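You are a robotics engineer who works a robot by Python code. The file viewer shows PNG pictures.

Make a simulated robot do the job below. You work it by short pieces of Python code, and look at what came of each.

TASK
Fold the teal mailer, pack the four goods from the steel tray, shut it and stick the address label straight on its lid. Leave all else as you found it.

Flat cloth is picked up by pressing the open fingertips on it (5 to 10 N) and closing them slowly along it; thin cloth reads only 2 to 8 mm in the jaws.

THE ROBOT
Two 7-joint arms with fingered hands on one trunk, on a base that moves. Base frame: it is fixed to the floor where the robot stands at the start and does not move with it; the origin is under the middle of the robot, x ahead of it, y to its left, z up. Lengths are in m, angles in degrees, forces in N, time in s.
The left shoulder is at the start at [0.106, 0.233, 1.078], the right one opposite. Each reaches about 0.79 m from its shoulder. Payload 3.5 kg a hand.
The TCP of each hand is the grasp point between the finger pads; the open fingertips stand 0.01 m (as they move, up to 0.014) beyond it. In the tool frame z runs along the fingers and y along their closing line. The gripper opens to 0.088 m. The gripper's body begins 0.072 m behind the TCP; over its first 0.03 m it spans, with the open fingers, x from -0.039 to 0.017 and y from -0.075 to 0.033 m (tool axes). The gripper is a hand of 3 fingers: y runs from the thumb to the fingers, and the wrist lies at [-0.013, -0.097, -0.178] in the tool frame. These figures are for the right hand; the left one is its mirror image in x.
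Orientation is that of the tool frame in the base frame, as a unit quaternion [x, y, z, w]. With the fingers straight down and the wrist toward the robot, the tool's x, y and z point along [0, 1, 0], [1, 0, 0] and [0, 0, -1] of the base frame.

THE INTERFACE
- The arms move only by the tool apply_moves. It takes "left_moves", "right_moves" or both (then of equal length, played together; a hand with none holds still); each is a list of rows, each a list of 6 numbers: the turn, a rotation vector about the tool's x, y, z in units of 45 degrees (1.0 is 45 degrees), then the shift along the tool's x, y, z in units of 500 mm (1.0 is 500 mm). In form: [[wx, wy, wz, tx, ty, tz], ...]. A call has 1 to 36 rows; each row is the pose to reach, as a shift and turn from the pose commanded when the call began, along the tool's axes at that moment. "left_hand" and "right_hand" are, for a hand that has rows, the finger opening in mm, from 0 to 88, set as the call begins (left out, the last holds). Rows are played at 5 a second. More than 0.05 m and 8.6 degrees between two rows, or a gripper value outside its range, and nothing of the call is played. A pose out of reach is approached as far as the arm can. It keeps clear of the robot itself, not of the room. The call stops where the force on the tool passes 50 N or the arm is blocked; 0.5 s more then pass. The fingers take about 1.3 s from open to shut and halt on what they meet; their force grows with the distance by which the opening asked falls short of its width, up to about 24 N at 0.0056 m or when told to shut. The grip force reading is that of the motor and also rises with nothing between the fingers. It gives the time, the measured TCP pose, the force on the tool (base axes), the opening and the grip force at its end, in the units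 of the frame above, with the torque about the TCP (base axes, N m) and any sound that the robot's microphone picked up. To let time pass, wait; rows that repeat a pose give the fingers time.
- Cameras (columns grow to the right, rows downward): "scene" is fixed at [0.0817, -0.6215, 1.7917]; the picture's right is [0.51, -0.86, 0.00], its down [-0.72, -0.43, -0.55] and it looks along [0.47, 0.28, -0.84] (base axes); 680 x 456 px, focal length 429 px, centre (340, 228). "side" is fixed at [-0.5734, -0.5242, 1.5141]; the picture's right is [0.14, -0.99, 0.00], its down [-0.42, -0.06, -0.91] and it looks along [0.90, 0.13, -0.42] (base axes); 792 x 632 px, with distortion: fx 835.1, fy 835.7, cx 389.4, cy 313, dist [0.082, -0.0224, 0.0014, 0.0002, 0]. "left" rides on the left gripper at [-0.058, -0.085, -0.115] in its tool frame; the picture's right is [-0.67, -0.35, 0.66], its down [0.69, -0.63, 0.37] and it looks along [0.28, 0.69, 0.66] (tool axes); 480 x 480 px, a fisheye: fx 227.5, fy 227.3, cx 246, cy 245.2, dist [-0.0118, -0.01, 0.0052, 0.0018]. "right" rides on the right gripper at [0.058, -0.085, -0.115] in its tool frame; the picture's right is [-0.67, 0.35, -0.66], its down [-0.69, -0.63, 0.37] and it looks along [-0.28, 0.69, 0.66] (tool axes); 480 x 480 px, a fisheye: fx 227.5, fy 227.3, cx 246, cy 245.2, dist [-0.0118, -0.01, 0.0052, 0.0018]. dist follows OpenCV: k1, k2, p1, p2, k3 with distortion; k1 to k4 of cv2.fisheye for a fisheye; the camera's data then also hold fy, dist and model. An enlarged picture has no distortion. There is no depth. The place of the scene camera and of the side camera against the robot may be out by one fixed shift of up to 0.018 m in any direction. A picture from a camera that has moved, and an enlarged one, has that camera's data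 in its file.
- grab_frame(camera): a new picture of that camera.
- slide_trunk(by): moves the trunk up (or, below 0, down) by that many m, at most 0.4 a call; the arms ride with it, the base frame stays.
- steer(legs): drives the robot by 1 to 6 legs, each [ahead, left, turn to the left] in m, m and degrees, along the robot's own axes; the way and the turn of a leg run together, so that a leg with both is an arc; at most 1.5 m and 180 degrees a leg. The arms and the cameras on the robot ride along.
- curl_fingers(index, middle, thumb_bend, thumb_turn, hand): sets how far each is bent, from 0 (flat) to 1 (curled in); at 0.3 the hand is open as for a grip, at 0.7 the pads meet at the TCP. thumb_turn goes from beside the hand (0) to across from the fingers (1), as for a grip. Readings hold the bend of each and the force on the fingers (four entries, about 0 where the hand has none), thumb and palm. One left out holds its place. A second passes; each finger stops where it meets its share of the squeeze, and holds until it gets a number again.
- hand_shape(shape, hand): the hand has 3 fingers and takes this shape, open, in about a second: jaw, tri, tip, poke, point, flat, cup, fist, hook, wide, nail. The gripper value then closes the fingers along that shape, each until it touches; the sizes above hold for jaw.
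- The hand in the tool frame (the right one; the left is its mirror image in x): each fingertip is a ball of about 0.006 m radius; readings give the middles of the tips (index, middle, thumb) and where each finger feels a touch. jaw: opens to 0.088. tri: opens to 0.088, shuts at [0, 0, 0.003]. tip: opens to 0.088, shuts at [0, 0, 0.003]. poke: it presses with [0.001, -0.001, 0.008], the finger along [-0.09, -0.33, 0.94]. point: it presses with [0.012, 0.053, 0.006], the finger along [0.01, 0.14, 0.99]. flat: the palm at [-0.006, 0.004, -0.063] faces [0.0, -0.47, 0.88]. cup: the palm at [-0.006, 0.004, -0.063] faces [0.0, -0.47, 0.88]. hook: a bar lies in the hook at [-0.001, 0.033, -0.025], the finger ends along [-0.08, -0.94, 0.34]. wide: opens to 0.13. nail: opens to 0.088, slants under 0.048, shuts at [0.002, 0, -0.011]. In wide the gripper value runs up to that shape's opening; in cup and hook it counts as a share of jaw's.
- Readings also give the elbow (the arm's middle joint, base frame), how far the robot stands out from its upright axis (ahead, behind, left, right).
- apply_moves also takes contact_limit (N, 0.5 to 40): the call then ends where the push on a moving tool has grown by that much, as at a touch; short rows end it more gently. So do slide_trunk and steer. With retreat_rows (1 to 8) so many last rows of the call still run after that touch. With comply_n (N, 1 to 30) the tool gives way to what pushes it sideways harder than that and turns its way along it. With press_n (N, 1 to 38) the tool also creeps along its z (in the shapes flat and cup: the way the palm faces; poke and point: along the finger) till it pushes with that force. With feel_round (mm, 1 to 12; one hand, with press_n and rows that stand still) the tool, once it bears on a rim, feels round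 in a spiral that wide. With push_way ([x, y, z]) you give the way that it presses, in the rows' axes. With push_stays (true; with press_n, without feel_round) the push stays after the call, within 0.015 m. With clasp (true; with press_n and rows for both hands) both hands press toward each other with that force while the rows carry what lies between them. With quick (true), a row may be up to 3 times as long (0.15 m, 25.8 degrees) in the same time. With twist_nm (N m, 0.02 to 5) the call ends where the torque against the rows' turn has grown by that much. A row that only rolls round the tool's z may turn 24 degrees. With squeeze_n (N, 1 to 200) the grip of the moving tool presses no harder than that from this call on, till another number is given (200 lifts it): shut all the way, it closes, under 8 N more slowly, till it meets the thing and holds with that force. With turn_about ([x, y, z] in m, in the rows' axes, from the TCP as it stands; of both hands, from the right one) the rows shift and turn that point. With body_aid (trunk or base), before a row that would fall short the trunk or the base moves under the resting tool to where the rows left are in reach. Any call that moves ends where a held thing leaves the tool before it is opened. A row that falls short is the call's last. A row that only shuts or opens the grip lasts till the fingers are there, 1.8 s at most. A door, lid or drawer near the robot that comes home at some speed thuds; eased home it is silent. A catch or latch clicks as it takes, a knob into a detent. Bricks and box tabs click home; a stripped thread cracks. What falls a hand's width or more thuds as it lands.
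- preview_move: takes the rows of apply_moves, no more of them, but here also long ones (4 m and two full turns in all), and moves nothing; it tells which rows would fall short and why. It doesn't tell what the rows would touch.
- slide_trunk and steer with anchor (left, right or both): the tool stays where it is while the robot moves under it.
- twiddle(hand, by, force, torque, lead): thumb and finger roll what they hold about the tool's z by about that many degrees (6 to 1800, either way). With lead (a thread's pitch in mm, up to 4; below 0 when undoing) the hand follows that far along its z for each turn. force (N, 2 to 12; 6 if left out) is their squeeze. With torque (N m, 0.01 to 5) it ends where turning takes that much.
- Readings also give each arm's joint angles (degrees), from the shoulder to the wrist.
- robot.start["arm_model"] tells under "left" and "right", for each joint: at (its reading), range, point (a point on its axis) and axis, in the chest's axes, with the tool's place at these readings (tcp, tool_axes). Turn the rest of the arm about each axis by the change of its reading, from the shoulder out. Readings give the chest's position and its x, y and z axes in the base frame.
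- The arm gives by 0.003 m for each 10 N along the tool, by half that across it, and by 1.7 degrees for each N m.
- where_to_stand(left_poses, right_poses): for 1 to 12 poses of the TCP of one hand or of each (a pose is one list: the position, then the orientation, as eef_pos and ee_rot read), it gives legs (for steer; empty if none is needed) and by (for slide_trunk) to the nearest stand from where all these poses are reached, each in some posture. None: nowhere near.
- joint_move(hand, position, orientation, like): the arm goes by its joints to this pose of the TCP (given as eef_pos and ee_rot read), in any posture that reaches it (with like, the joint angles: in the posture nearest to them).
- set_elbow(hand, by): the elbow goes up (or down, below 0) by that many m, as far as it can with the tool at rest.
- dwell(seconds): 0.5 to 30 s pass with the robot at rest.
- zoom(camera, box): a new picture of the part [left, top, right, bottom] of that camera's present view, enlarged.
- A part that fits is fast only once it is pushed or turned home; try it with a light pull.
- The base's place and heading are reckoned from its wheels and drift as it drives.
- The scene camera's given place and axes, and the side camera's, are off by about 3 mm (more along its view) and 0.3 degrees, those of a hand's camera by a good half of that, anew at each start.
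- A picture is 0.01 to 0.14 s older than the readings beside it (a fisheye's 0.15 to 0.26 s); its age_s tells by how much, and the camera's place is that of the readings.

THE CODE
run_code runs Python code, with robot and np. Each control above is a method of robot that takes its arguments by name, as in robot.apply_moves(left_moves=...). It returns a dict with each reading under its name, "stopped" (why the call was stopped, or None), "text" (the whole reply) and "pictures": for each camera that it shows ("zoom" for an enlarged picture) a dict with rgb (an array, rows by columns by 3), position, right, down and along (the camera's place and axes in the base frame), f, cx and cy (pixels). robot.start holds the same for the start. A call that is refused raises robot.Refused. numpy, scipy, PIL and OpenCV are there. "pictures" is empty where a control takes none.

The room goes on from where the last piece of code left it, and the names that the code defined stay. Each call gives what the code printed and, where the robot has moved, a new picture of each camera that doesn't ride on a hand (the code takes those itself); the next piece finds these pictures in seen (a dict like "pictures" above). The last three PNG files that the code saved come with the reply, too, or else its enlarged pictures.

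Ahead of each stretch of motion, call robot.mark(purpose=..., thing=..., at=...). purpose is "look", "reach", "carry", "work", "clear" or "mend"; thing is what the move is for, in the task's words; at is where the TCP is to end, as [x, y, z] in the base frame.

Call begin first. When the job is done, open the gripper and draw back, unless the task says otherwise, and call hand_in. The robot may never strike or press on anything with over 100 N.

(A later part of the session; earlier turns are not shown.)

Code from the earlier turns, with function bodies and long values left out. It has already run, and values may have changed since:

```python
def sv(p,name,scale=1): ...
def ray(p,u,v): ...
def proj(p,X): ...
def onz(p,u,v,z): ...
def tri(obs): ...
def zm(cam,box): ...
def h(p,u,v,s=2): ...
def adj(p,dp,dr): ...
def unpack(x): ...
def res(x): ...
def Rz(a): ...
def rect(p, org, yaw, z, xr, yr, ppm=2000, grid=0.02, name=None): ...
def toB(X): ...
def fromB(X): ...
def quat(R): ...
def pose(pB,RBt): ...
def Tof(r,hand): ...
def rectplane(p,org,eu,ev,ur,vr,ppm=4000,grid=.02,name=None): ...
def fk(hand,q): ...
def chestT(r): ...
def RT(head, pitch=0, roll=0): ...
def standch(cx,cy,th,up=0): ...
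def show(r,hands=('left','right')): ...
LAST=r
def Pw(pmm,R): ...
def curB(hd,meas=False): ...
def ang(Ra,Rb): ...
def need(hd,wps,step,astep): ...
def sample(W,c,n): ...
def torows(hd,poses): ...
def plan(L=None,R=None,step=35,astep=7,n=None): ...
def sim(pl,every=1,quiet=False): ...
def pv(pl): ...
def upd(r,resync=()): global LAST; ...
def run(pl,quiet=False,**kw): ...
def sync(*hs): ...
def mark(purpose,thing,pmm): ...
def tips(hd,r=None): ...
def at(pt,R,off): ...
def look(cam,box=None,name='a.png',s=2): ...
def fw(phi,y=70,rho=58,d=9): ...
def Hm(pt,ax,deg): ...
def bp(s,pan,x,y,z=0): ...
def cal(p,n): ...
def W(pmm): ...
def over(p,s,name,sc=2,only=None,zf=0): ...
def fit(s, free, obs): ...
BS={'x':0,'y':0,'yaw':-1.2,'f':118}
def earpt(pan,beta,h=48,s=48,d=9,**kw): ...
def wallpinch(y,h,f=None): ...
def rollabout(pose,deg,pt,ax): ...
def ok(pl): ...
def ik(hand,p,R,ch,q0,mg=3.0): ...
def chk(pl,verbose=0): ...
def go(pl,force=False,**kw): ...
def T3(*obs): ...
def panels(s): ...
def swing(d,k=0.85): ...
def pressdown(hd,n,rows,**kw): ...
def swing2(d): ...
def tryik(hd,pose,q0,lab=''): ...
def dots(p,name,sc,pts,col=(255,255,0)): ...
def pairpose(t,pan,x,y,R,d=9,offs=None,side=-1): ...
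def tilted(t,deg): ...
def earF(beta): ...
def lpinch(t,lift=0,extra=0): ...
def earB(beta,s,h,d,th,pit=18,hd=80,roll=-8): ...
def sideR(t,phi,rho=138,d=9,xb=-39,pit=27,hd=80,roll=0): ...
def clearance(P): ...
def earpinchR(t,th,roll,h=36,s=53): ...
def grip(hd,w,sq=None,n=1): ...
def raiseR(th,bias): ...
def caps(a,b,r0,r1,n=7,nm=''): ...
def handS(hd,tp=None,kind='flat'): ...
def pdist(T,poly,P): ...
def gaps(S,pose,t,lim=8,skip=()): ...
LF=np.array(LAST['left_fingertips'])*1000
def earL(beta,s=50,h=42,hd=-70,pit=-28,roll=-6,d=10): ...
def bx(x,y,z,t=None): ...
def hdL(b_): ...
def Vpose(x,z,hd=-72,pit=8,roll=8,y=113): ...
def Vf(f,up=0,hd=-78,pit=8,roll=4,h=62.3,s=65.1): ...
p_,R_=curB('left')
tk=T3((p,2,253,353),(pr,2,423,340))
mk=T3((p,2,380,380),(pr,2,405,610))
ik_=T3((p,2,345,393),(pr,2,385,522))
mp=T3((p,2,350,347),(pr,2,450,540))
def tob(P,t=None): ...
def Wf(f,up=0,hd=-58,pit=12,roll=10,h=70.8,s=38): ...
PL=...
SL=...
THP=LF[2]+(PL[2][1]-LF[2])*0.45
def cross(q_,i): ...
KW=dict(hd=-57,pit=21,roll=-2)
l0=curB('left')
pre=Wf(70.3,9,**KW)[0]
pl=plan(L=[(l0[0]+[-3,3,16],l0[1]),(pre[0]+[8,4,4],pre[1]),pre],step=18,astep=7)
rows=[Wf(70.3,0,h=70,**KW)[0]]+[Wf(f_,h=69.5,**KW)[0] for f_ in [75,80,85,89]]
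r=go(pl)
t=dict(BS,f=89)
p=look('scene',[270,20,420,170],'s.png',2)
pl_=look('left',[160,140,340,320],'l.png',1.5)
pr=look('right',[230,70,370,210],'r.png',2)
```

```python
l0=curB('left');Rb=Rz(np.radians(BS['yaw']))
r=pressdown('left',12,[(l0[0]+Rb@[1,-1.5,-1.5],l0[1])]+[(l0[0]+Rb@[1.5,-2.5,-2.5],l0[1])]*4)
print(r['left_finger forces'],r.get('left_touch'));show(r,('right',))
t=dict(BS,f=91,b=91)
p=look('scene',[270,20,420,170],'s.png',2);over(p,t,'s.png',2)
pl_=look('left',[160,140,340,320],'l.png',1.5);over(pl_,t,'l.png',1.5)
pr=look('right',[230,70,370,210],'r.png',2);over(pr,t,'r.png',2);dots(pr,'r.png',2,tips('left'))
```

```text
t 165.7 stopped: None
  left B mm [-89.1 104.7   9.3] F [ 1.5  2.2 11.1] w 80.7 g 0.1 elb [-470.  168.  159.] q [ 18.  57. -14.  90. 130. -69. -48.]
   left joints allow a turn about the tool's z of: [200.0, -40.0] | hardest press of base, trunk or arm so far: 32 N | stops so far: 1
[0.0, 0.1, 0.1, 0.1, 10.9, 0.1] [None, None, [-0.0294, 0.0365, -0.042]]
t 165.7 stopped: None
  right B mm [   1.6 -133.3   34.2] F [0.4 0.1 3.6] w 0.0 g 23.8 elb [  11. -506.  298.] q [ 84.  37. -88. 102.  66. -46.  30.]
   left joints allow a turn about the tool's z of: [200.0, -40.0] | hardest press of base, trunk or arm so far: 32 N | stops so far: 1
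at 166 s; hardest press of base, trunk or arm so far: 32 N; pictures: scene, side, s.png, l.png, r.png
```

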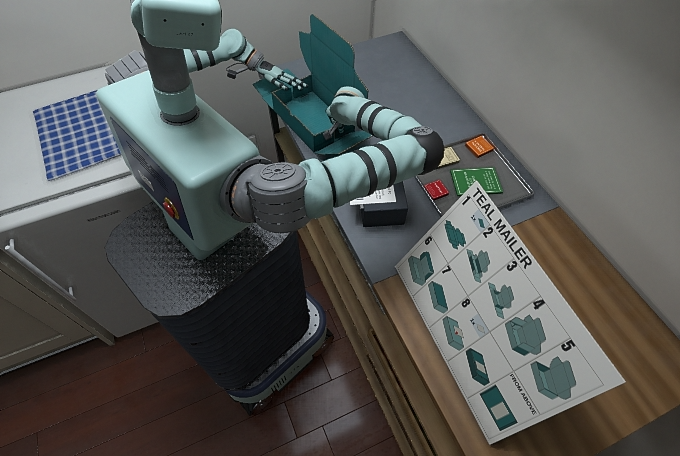

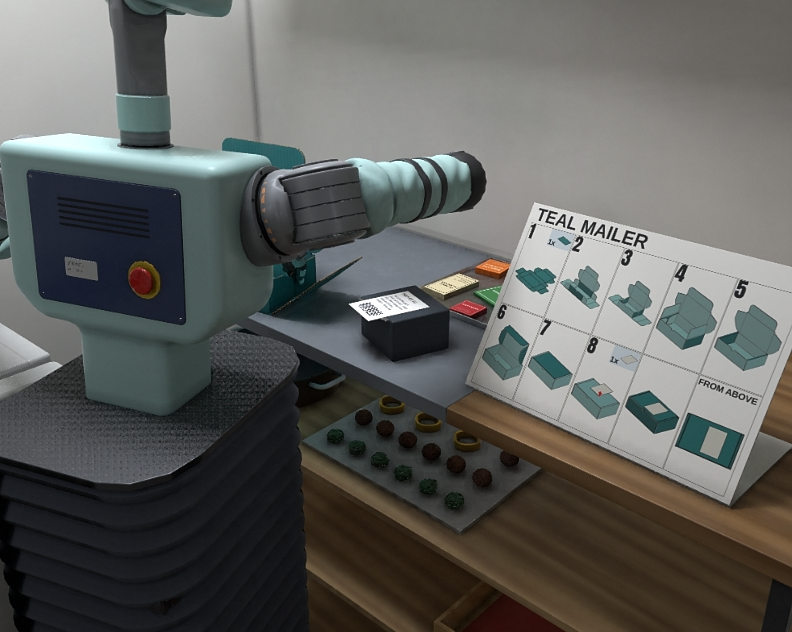

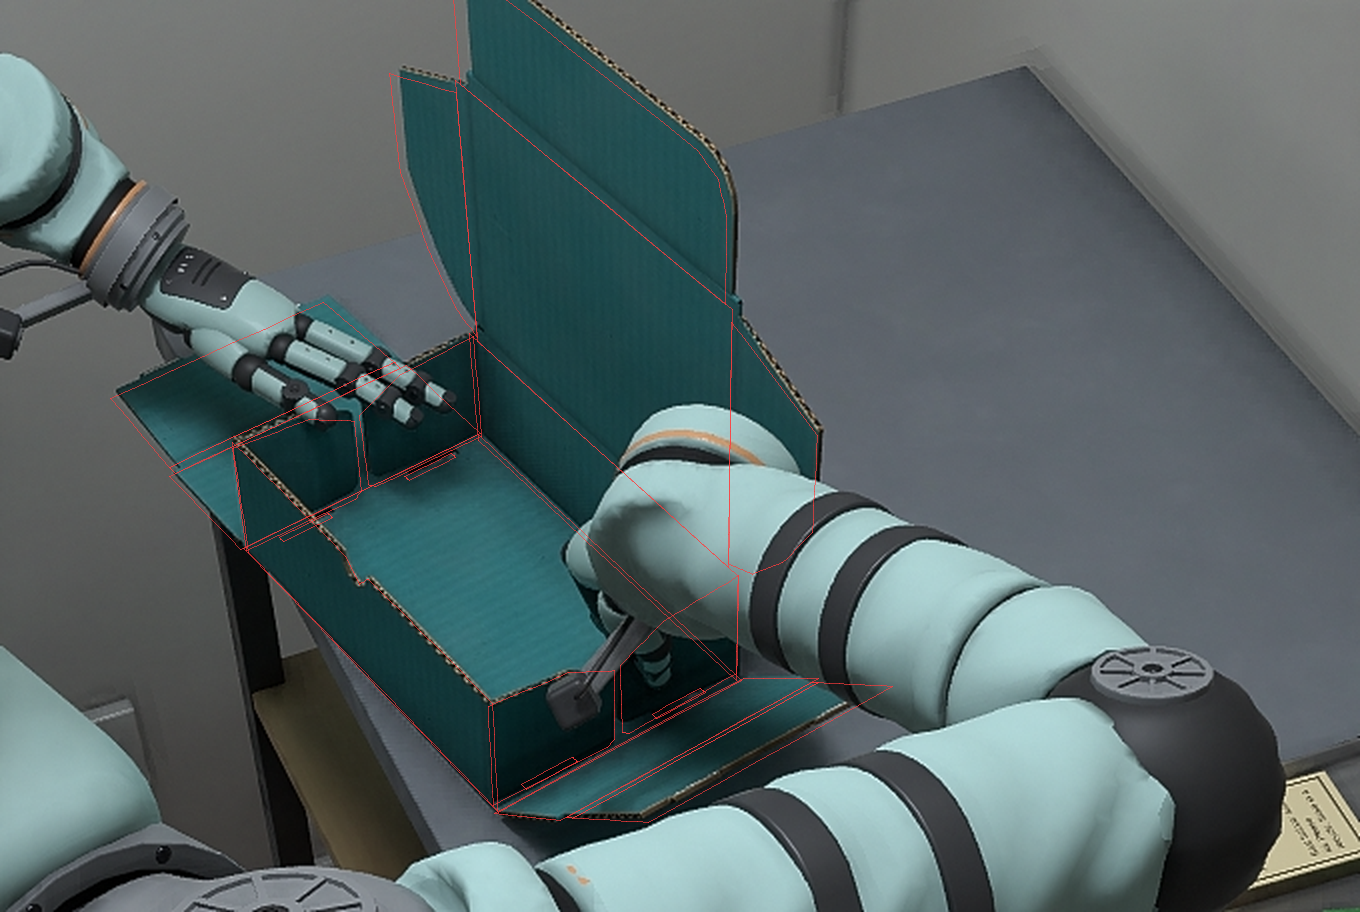

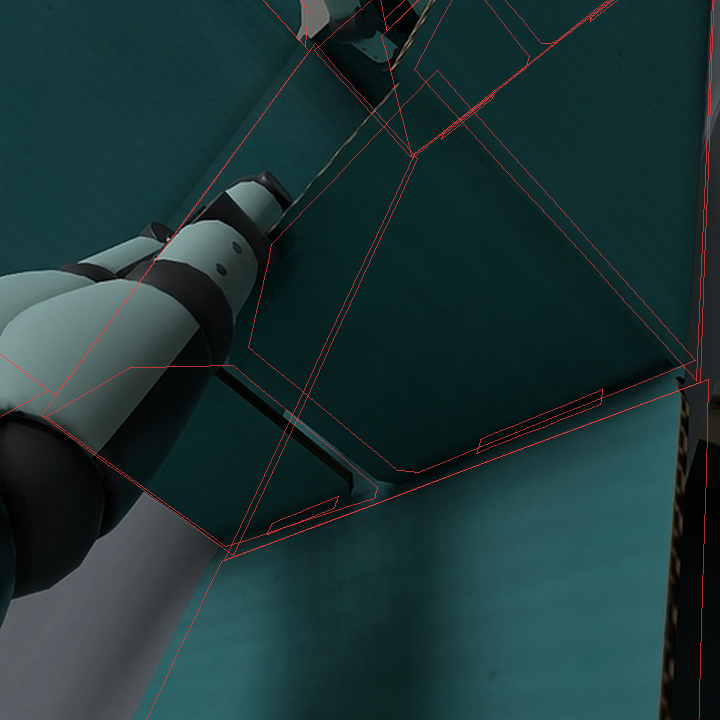

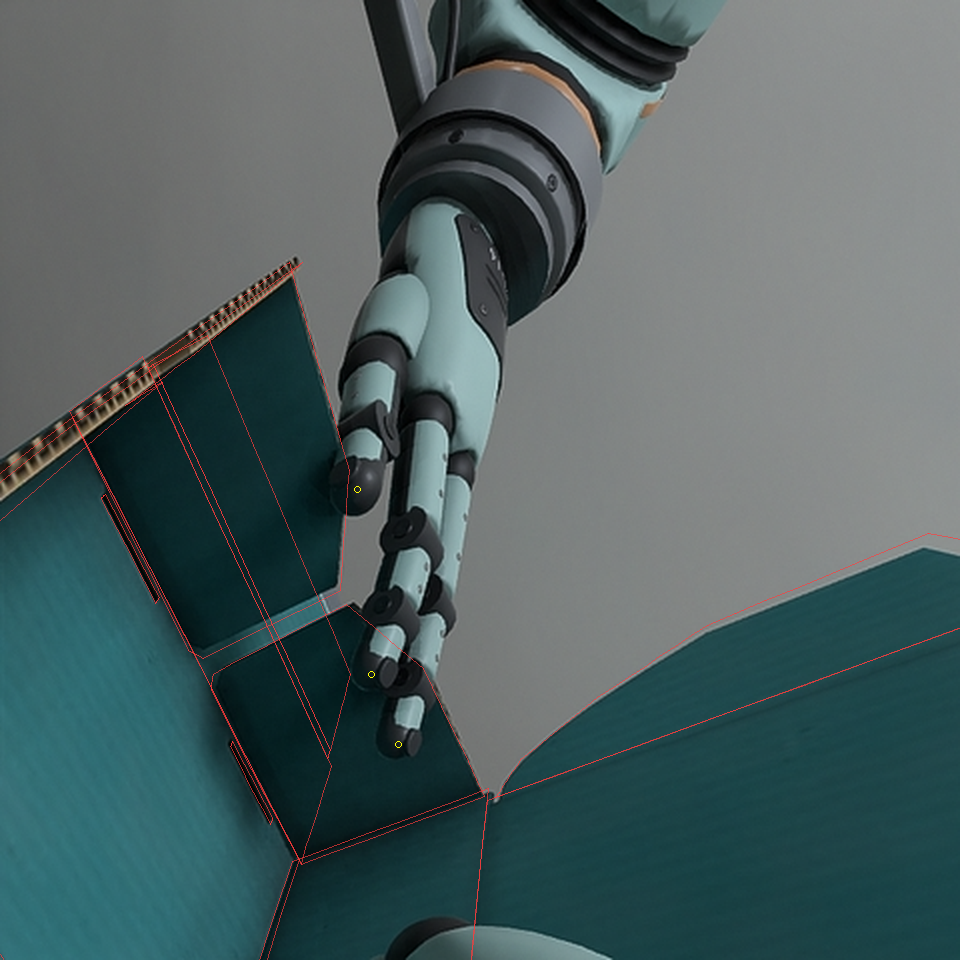

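```python
l0=curB('left');piv=l0[0]+l0[1]@np.array([-29.4,36.5,-42]);hy=Rb@[0,1,0]
r=pressdown('left',14,[rollabout(l0,d_,piv,hy) for d_ in [2,4,4.5,4.5]])
print(r['left_finger forces'],r.get('left_touch'));show(r,('right',))
```

```text
t 167.0 stopped: None
  left B mm [-92.8 104.6   8.4] F [ 0.5  0.8 14.4] w 80.7 g 0.0 elb [-462.  174.  170.] q [ 20.  58. -17.  89. 131. -71. -44.]
   left joints allow a turn about the tool's z of: [200.0, -40.0] | hardest press of base, trunk or arm so far: 32 N | stops so far: 1
[0.0, 0.0, 0.0, 0.0, 14.2, 0.0] [None, None, [-0.0321, 0.036, -0.0404]]
t 167.0 stopped: None
  right B mm [   2.1 -133.5   34.3] F [ 0.2 -0.3  3.7] w 0.0 g 23.3 elb [  11. -506.  298.] q [ 84.  37. -88. 102.  66. -46.  30.]
   left joints allow a turn about the tool's z of: [200.0, -40.0] | hardest press of base, trunk or arm so far: 32 N | stops so far: 1
at 167 s; hardest press of base, trunk or arm so far: 32 N; pictures: scene, side
```

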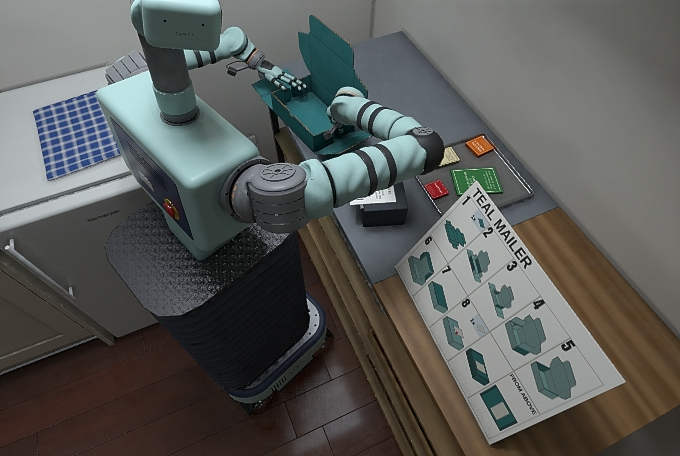

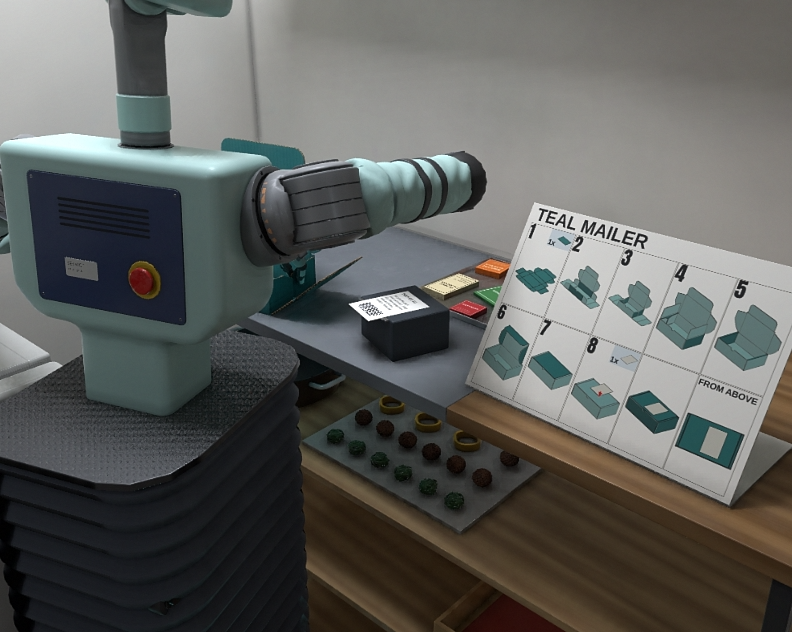

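```python
print([tob(t_).round(1) for t_ in tips('left')],LAST['left_fingertips'],LAST['left_bend'])
print(cross(curB('left',True),0),cross(curB('left',True),1))
p=look('scene',[300,60,350,110],'s.png',2)
pr=look('right',[260,140,320,200],'r.png',2)
pl_=look('left',[130,170,260,300],'l.png',2)
```

```text
[array([13.5, 84.2, 55.3]), array([33.7, 86.2, 51. ]), array([-27.9, 103.6,  66. ])] [[-0.0099, 0.0809, -0.0207], [0.0085, 0.0888, -0.0156], [-0.0355, 0.0471, -0.0409]] [0.0, 0.01, 0.33, 0.04]
(array([ -2.4, 113. ,  65.3]), 29) (array([ 18.2, 113. ,  58.7]), 25)
at 167 s; hardest press of base, trunk or arm so far: 32 N; pictures: s.png, r.png, l.png
```

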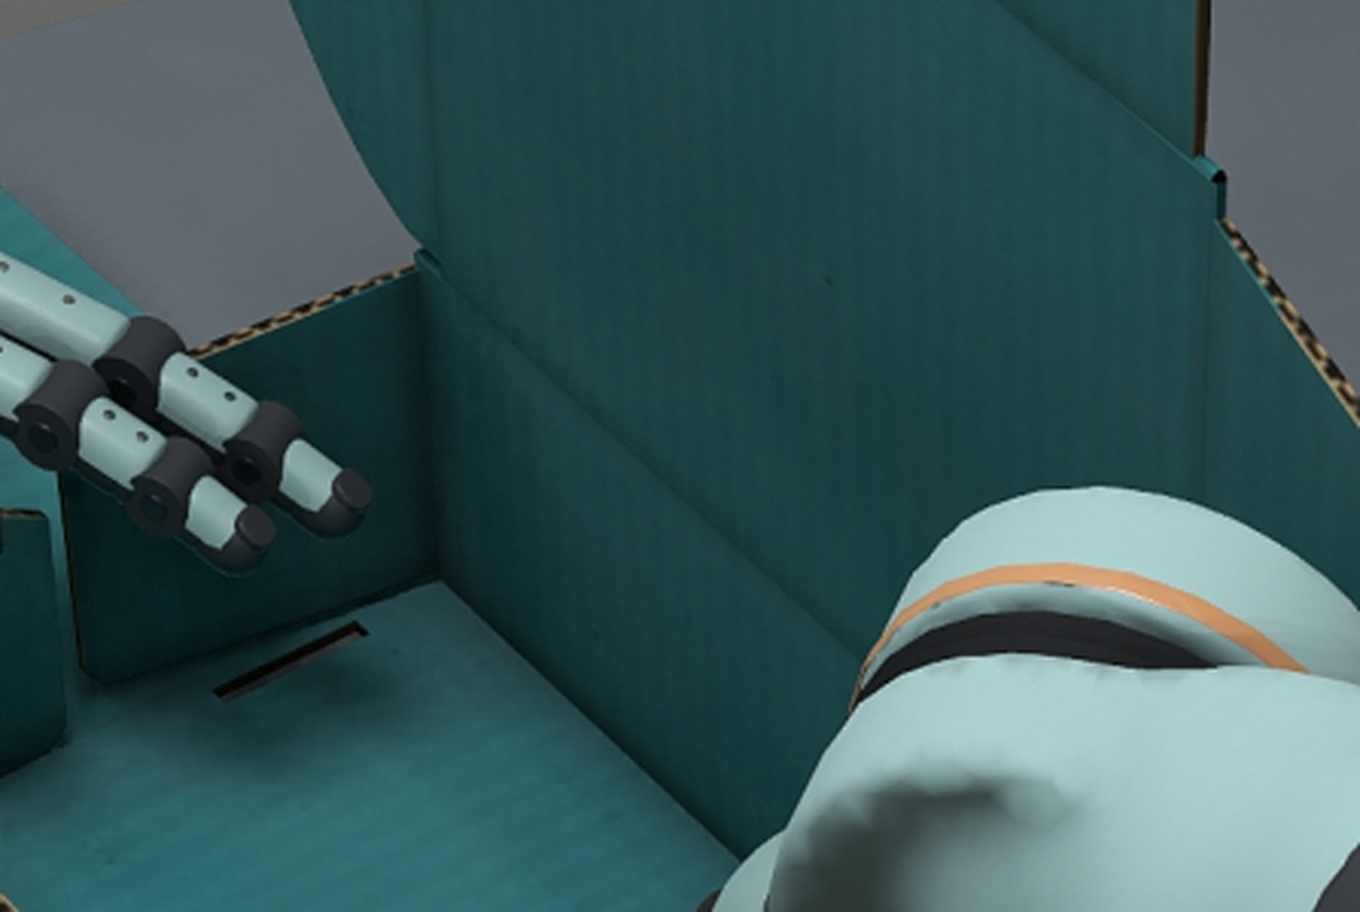

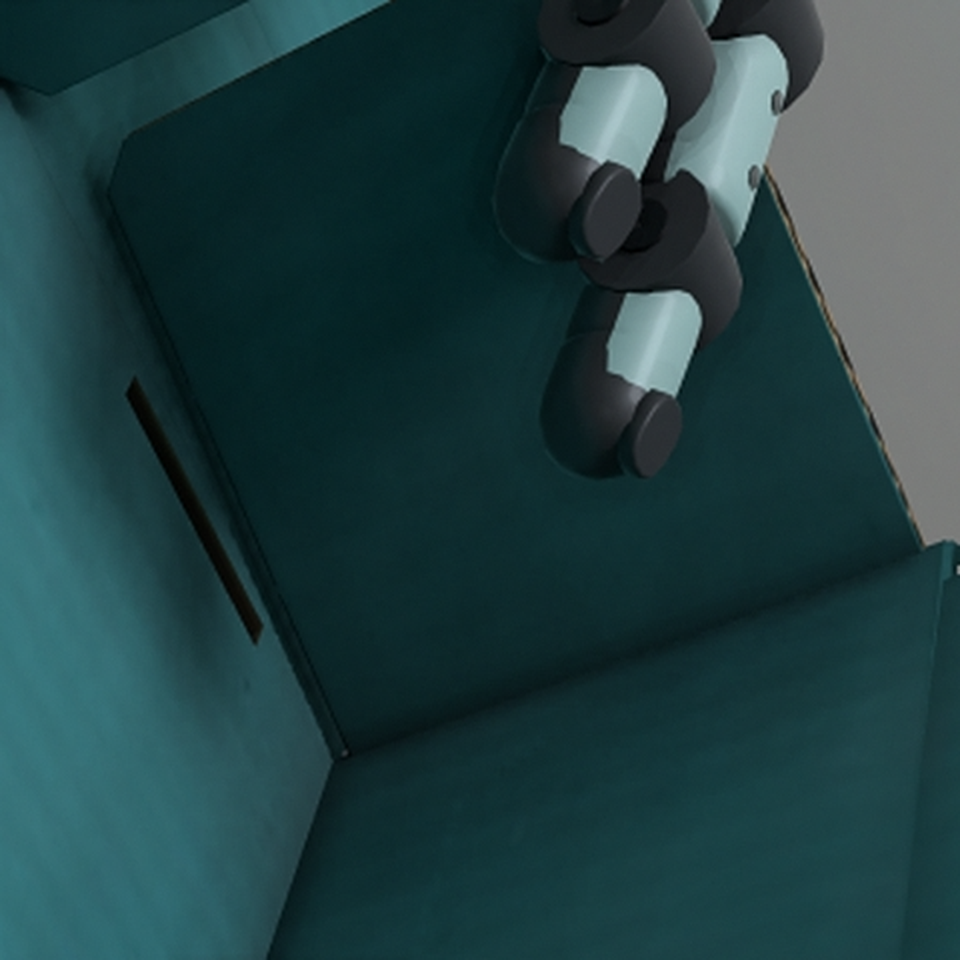

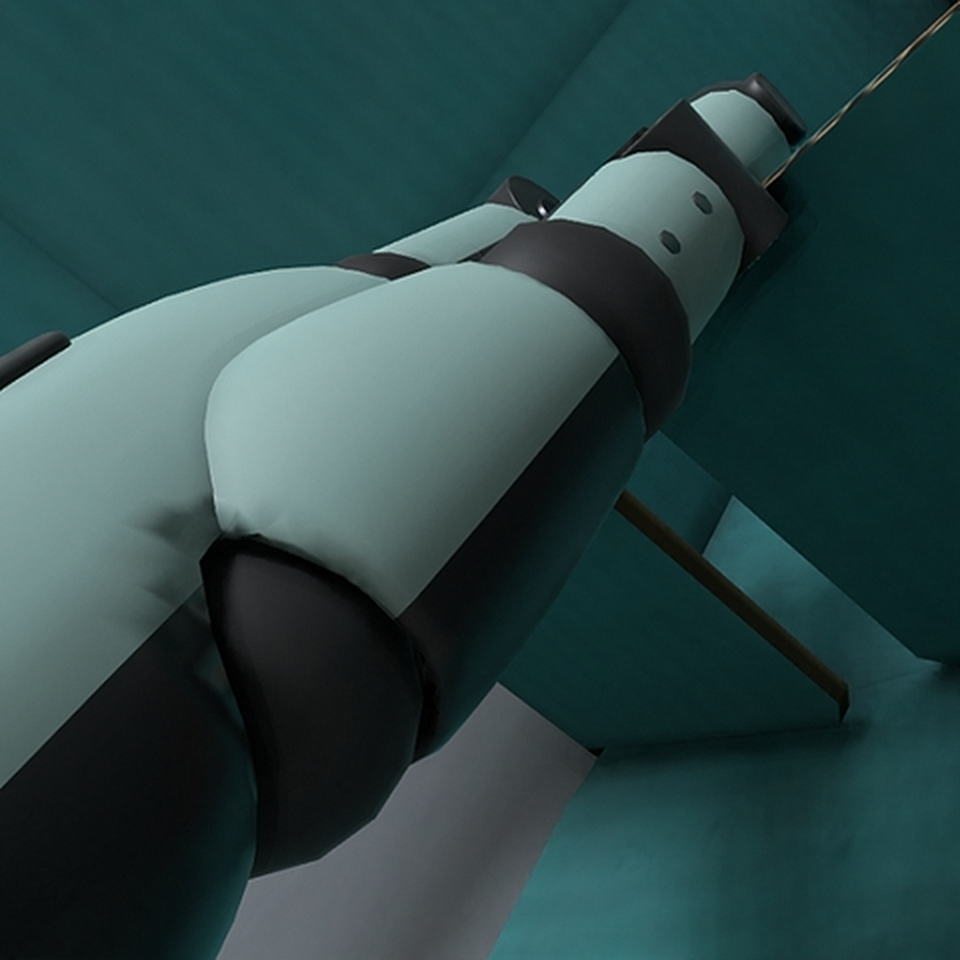

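```python
r1=curB('right')
r=run({'right':[(r1[0]+[1.2,0,2.5],r1[1]),(r1[0]+[2.4,0,4.5],r1[1])]*1+[(r1[0]+[2.4,0,4.5],r1[1])]})
show(r,('left',));print(r['left_finger forces'],r.get('left_touch'))
t=dict(BS,f=92,b=87,ebL=82)
p=look('scene',[270,20,420,170],'s.png',2);over(p,t,'s.png',2)
```

```text
! right off by 9.6 mm 0.3 deg
t 168.1 stopped: None
  right B mm [   4.4 -134.2   37.9] F [-0.7 -0.1  1.8] w 0.0 g 24.2 elb [  13. -505.  300.] q [ 85.  37. -88. 101.  67. -46.  29.]
   right joints allow a turn about the tool's z of: [130.0, -240.0] | hardest press of base, trunk or arm so far: 32 N | stops so far: 1
t 168.1 stopped: None
  left B mm [-92.5 105.2   9.3] F [ 2.9 -0.3 13.6] w 80.7 g 0.0 elb [-459.  173.  169.] q [ 20.  58. -17.  89. 131. -71. -44.]
   right joints allow a turn about the tool's z of: [130.0, -240.0] | hardest press of base, trunk or arm so far: 32 N | stops so far: 1
[0.1, 0.1, 0.0, 0.0, 14.7, 0.1] [None, None, [-0.0345, 0.0345, -0.0418]]
at 168 s; hardest press of base, trunk or arm so far: 32 N; pictures: scene, side, s.png
```

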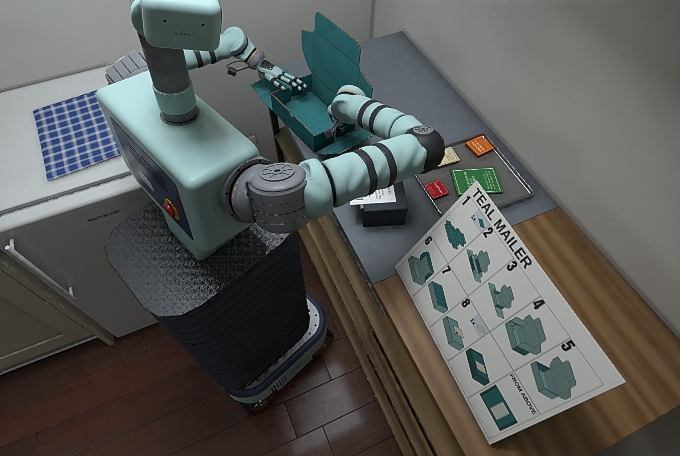

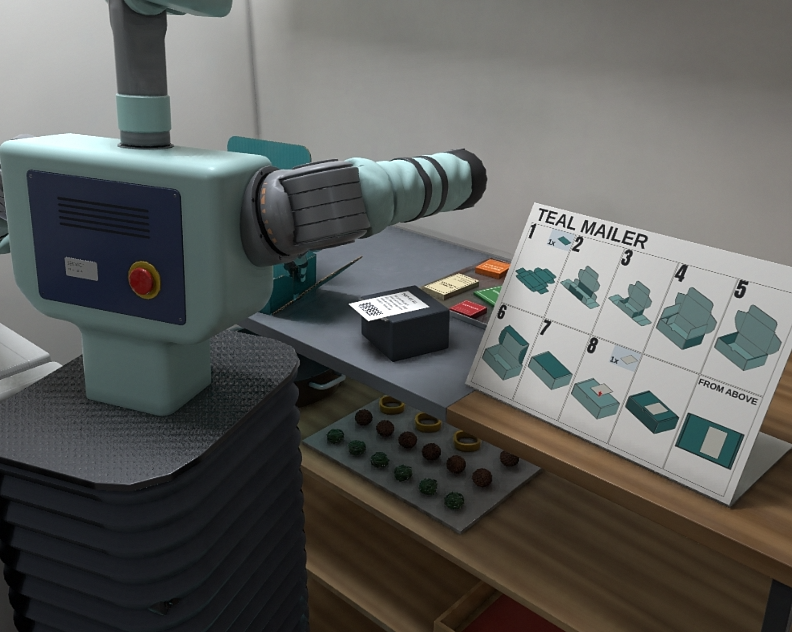

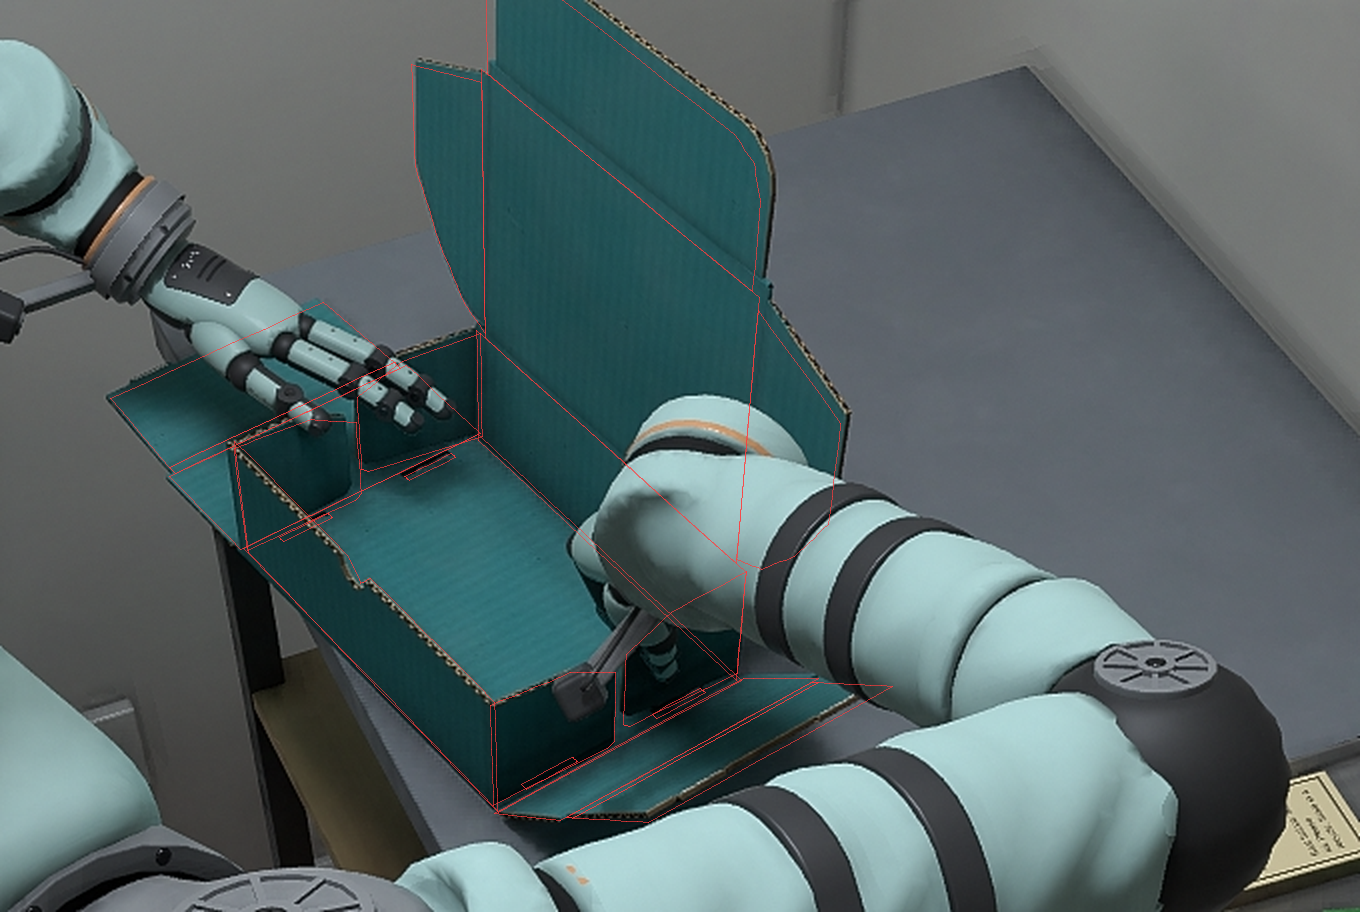

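```python
print(LAST['left_fingertips'],LAST['left_bend'])
p=look('scene',[290,60,340,100],'s.png',2);dots(p,'s.png',2,tips('left'))
pr=look('right',[255,115,335,195],'r.png',2);dots(pr,'r.png',2,tips('left'))
```

```text
[[-0.0099, 0.0809, -0.0207], [0.0085, 0.0888, -0.0156], [-0.0354, 0.0458, -0.0402]] [0.0, 0.01, 0.71, 0.0]
at 168 s; hardest press of base, trunk or arm so far: 32 N; pictures: s.png, r.png
```

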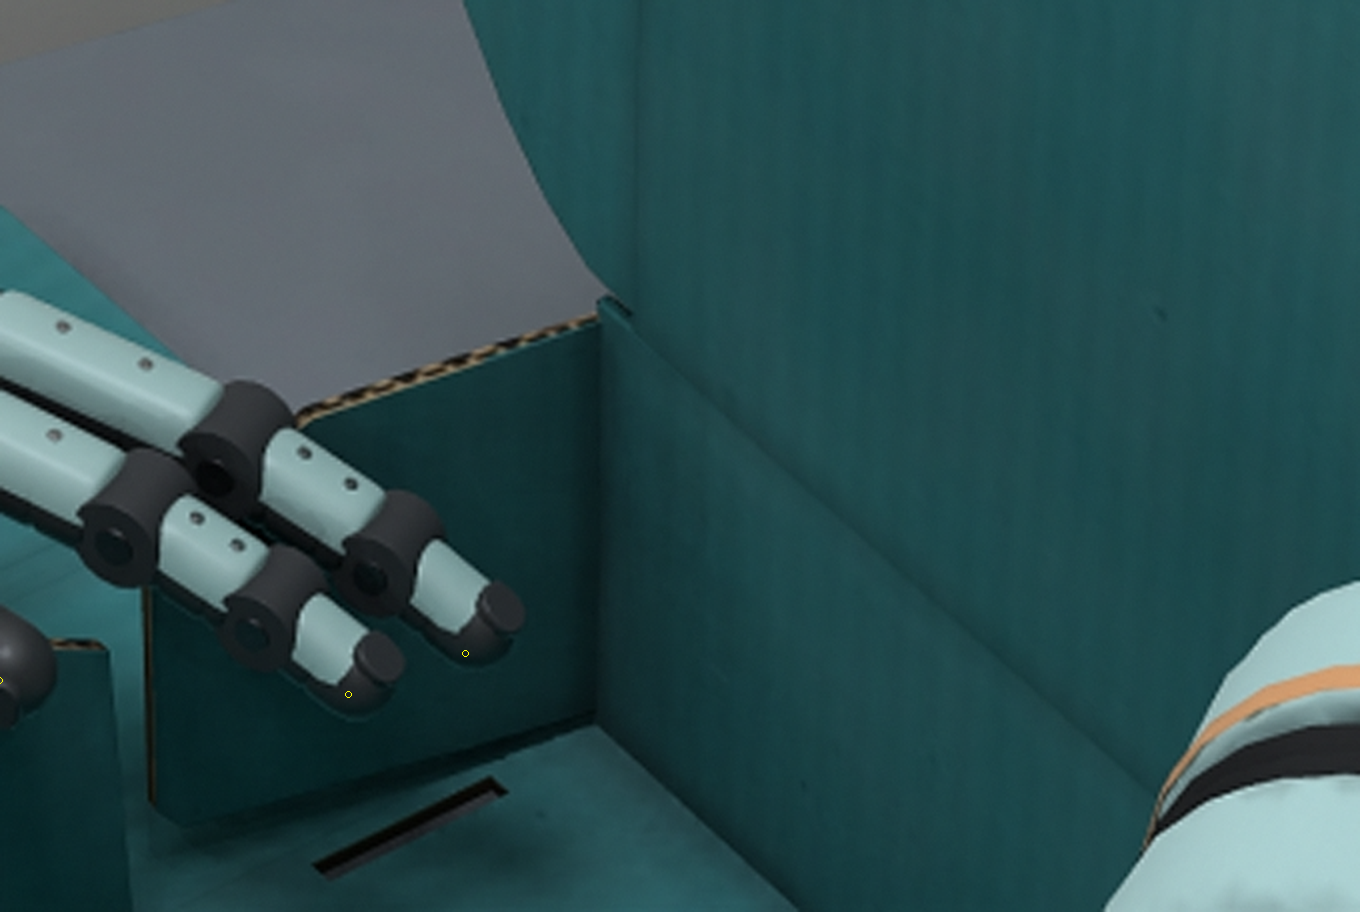

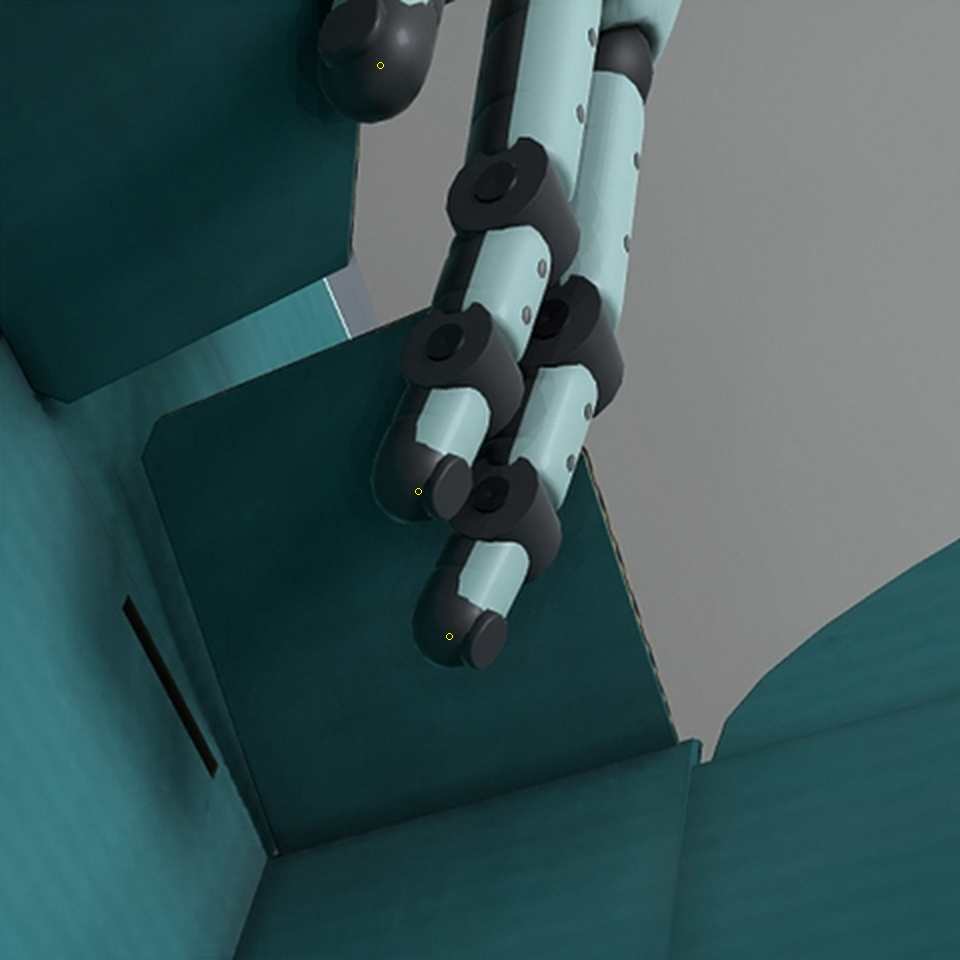

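```python
p_,R_=curB('left',True)
for nm,a,b_ in [('mPIP',(213,478),(550,318)),('mDIP',(370,575),(488,494)),('mtip',(470,625),(450,620)),('iPIP',(115,543),(494,182)),('iDIP',(252,632),(445,343)),('itip',(355,672),(418,475)),('earA',(300,415),(585,450)),('earlow',(152,800),(157,420)),('slot',(313,866),(124,598))]:
    X,e=T3((p,2,*a),(pr,2,*b_));print(nm,'box',tob(X).round(1),'tool',(R_.T@(X-p_)).round(1),e)
print([tob(t_).round(1) for t_ in tips('left')])
```

```text
mPIP box [ 11.8 114.9  72.3] tool [  2.6  61.6 -46. ] [0.0018, 0.0018]
mDIP box [24.4 97.6 61.2] tool [  5.2  78.1 -28.8] [0.0022, 0.0022]
mtip box [35.6 90.8 52.1] tool [ 11.9  86.4 -17. ] [0.002, 0.002]
iPIP box [ -7.1 110.4  72.9] tool [-15.7  55.1 -46.8] [0.0021, 0.0021]
iDIP box [ 3.2 93.7 64.4] tool [-15.1  70.8 -32.4] [0.0019, 0.0019]
itip box [14.4 86.6 57.1] tool [ -8.6  80.  -22.2] [0.0019, 0.0019]
earA box [ 32.  123.5  68.4] tool [ 24.5  64.4 -43.4] [0.0011, 0.0011]
earlow box [  3.1 126.2  14.5] tool [ 7.6 29.2  3.7] [0.0019, 0.0019]
slot box [ 21.2 114.4   2. ] tool [17.9 44.  21. ] [0.0018, 0.0018]
[array([14. , 84.8, 56.2]), array([34.1, 86.7, 51.9]), array([-28. , 104.9,  65.8])]
at 168 s; hardest press of base, trunk or arm so far: 32 N; pictures: none, as the robot has not moved
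```

```python
l0=curB('left');lm=curB('left',True);piv=lm[0]+lm[1]@np.array([-33,36,-41.5])+(l0[0]-lm[0])
def Lq(d,dx,dz):
    q_=rollabout(l0,d,piv,hy);return (q_[0]+Rb@[dx,0,dz],q_[1])
Lr=[Lq(0,0,4),Lq(3,3,6),Lq(8,6.5,5.5)]
Rr=[(r1[0]+[0.5,0,0],r1[1]),(r1[0]+[-.7,0,-2.5],r1[1]),(r1[0]+[-.7,0,-2.5],r1[1])]
r=go({'left':Lr,'right':Rr});print(r['left_finger forces'],r.get('left_touch'))
r=pressdown('left',13,[curB('left')]*4)
print(r['left_finger forces'],r.get('left_touch'),r['left_bend']);show(r,('right',))
t=dict(BS,f=92,b=90,ebL=82)
p=look('scene',[280,50,360,120],'s.png',2);over(p,t,'s.png',2)
pr=look('right',[245,105,345,205],'r.png',2);dots(pr,'r.png',2,tips('left'))
```

```text
left n 3 err 0.0 margin 30 (5, 2) maxstep 5 end q [ 26.  60. -22.  85. 134. -76. -35.] elb [-443.  181.  181.] {}
right n 3 err 0.0 margin 42 (4, 2) maxstep 1 end q [ 85.  37. -88. 102.  66. -46.  30.] elb [   8. -505.  301.] {'card': 126}
  ! left off by 3.5 mm 0.9 deg
  ! right off by 8.7 mm 0.2 deg
t 169.2 stopped: None
  left B mm [-94.8 104.3   9.4] F [-0.4 -1.4  4.4] w 80.7 g 0.1 elb [-449.  180.  181.] q [ 25.  60. -21.  87. 132. -75. -36.]
  right B mm [  -0.7 -133.7   31.5] F [-0.7  0.1  4.4] w 0.0 g 23.6 elb [  11. -506.  296.] q [ 84.  37. -88. 102.  65. -46.  30.]
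   left joints allow a turn about the tool's z of: [70.0, -140.0] | right joints allow a turn about the tool's z of: [120.0, -240.0] | hardest press of base, trunk or arm so far: 32 N | stops so far: 1
[0.0, 0.5, 0.0, 0.0, 3.2, 0.0] [None, [0.0154, 0.0544, -0.0454], [-0.0291, 0.0352, -0.037]]
t 170.7 stopped: None
  left B mm [-94.3 104.6   1.9] F [1.  0.9 8.3] w 80.7 g 0.0 elb [-444.  178.  178.] q [ 25.  59. -22.  85. 132. -75. -36.]
   left joints allow a turn about the tool's z of: [70.0, -140.0] | hardest press of base, trunk or arm so far: 32 N | stops so far: 1
[0.0, 0.3, 0.1, 0.0, 8.2, 0.1] [None, [0.015, 0.0439, -0.0532], [-0.0283, 0.0368, -0.0429]] [0.0, 0.0, 0.71, 0.0]
t 170.7 stopped: None
  right B mm [  -0.7 -133.8   31.5] F [-0.6  0.1  4.9] w 0.0 g 24.1 elb [  11. -506.  296.] q [ 84.  37. -88. 102.  65. -46.  30.]
   left joints allow a turn about the tool's z of: [70.0, -140.0] | hardest press of base, trunk or arm so far: 32 N | stops so far: 1
at 171 s; hardest press of base, trunk or arm so far: 32 N; pictures: scene, side, s.png, r.png
```

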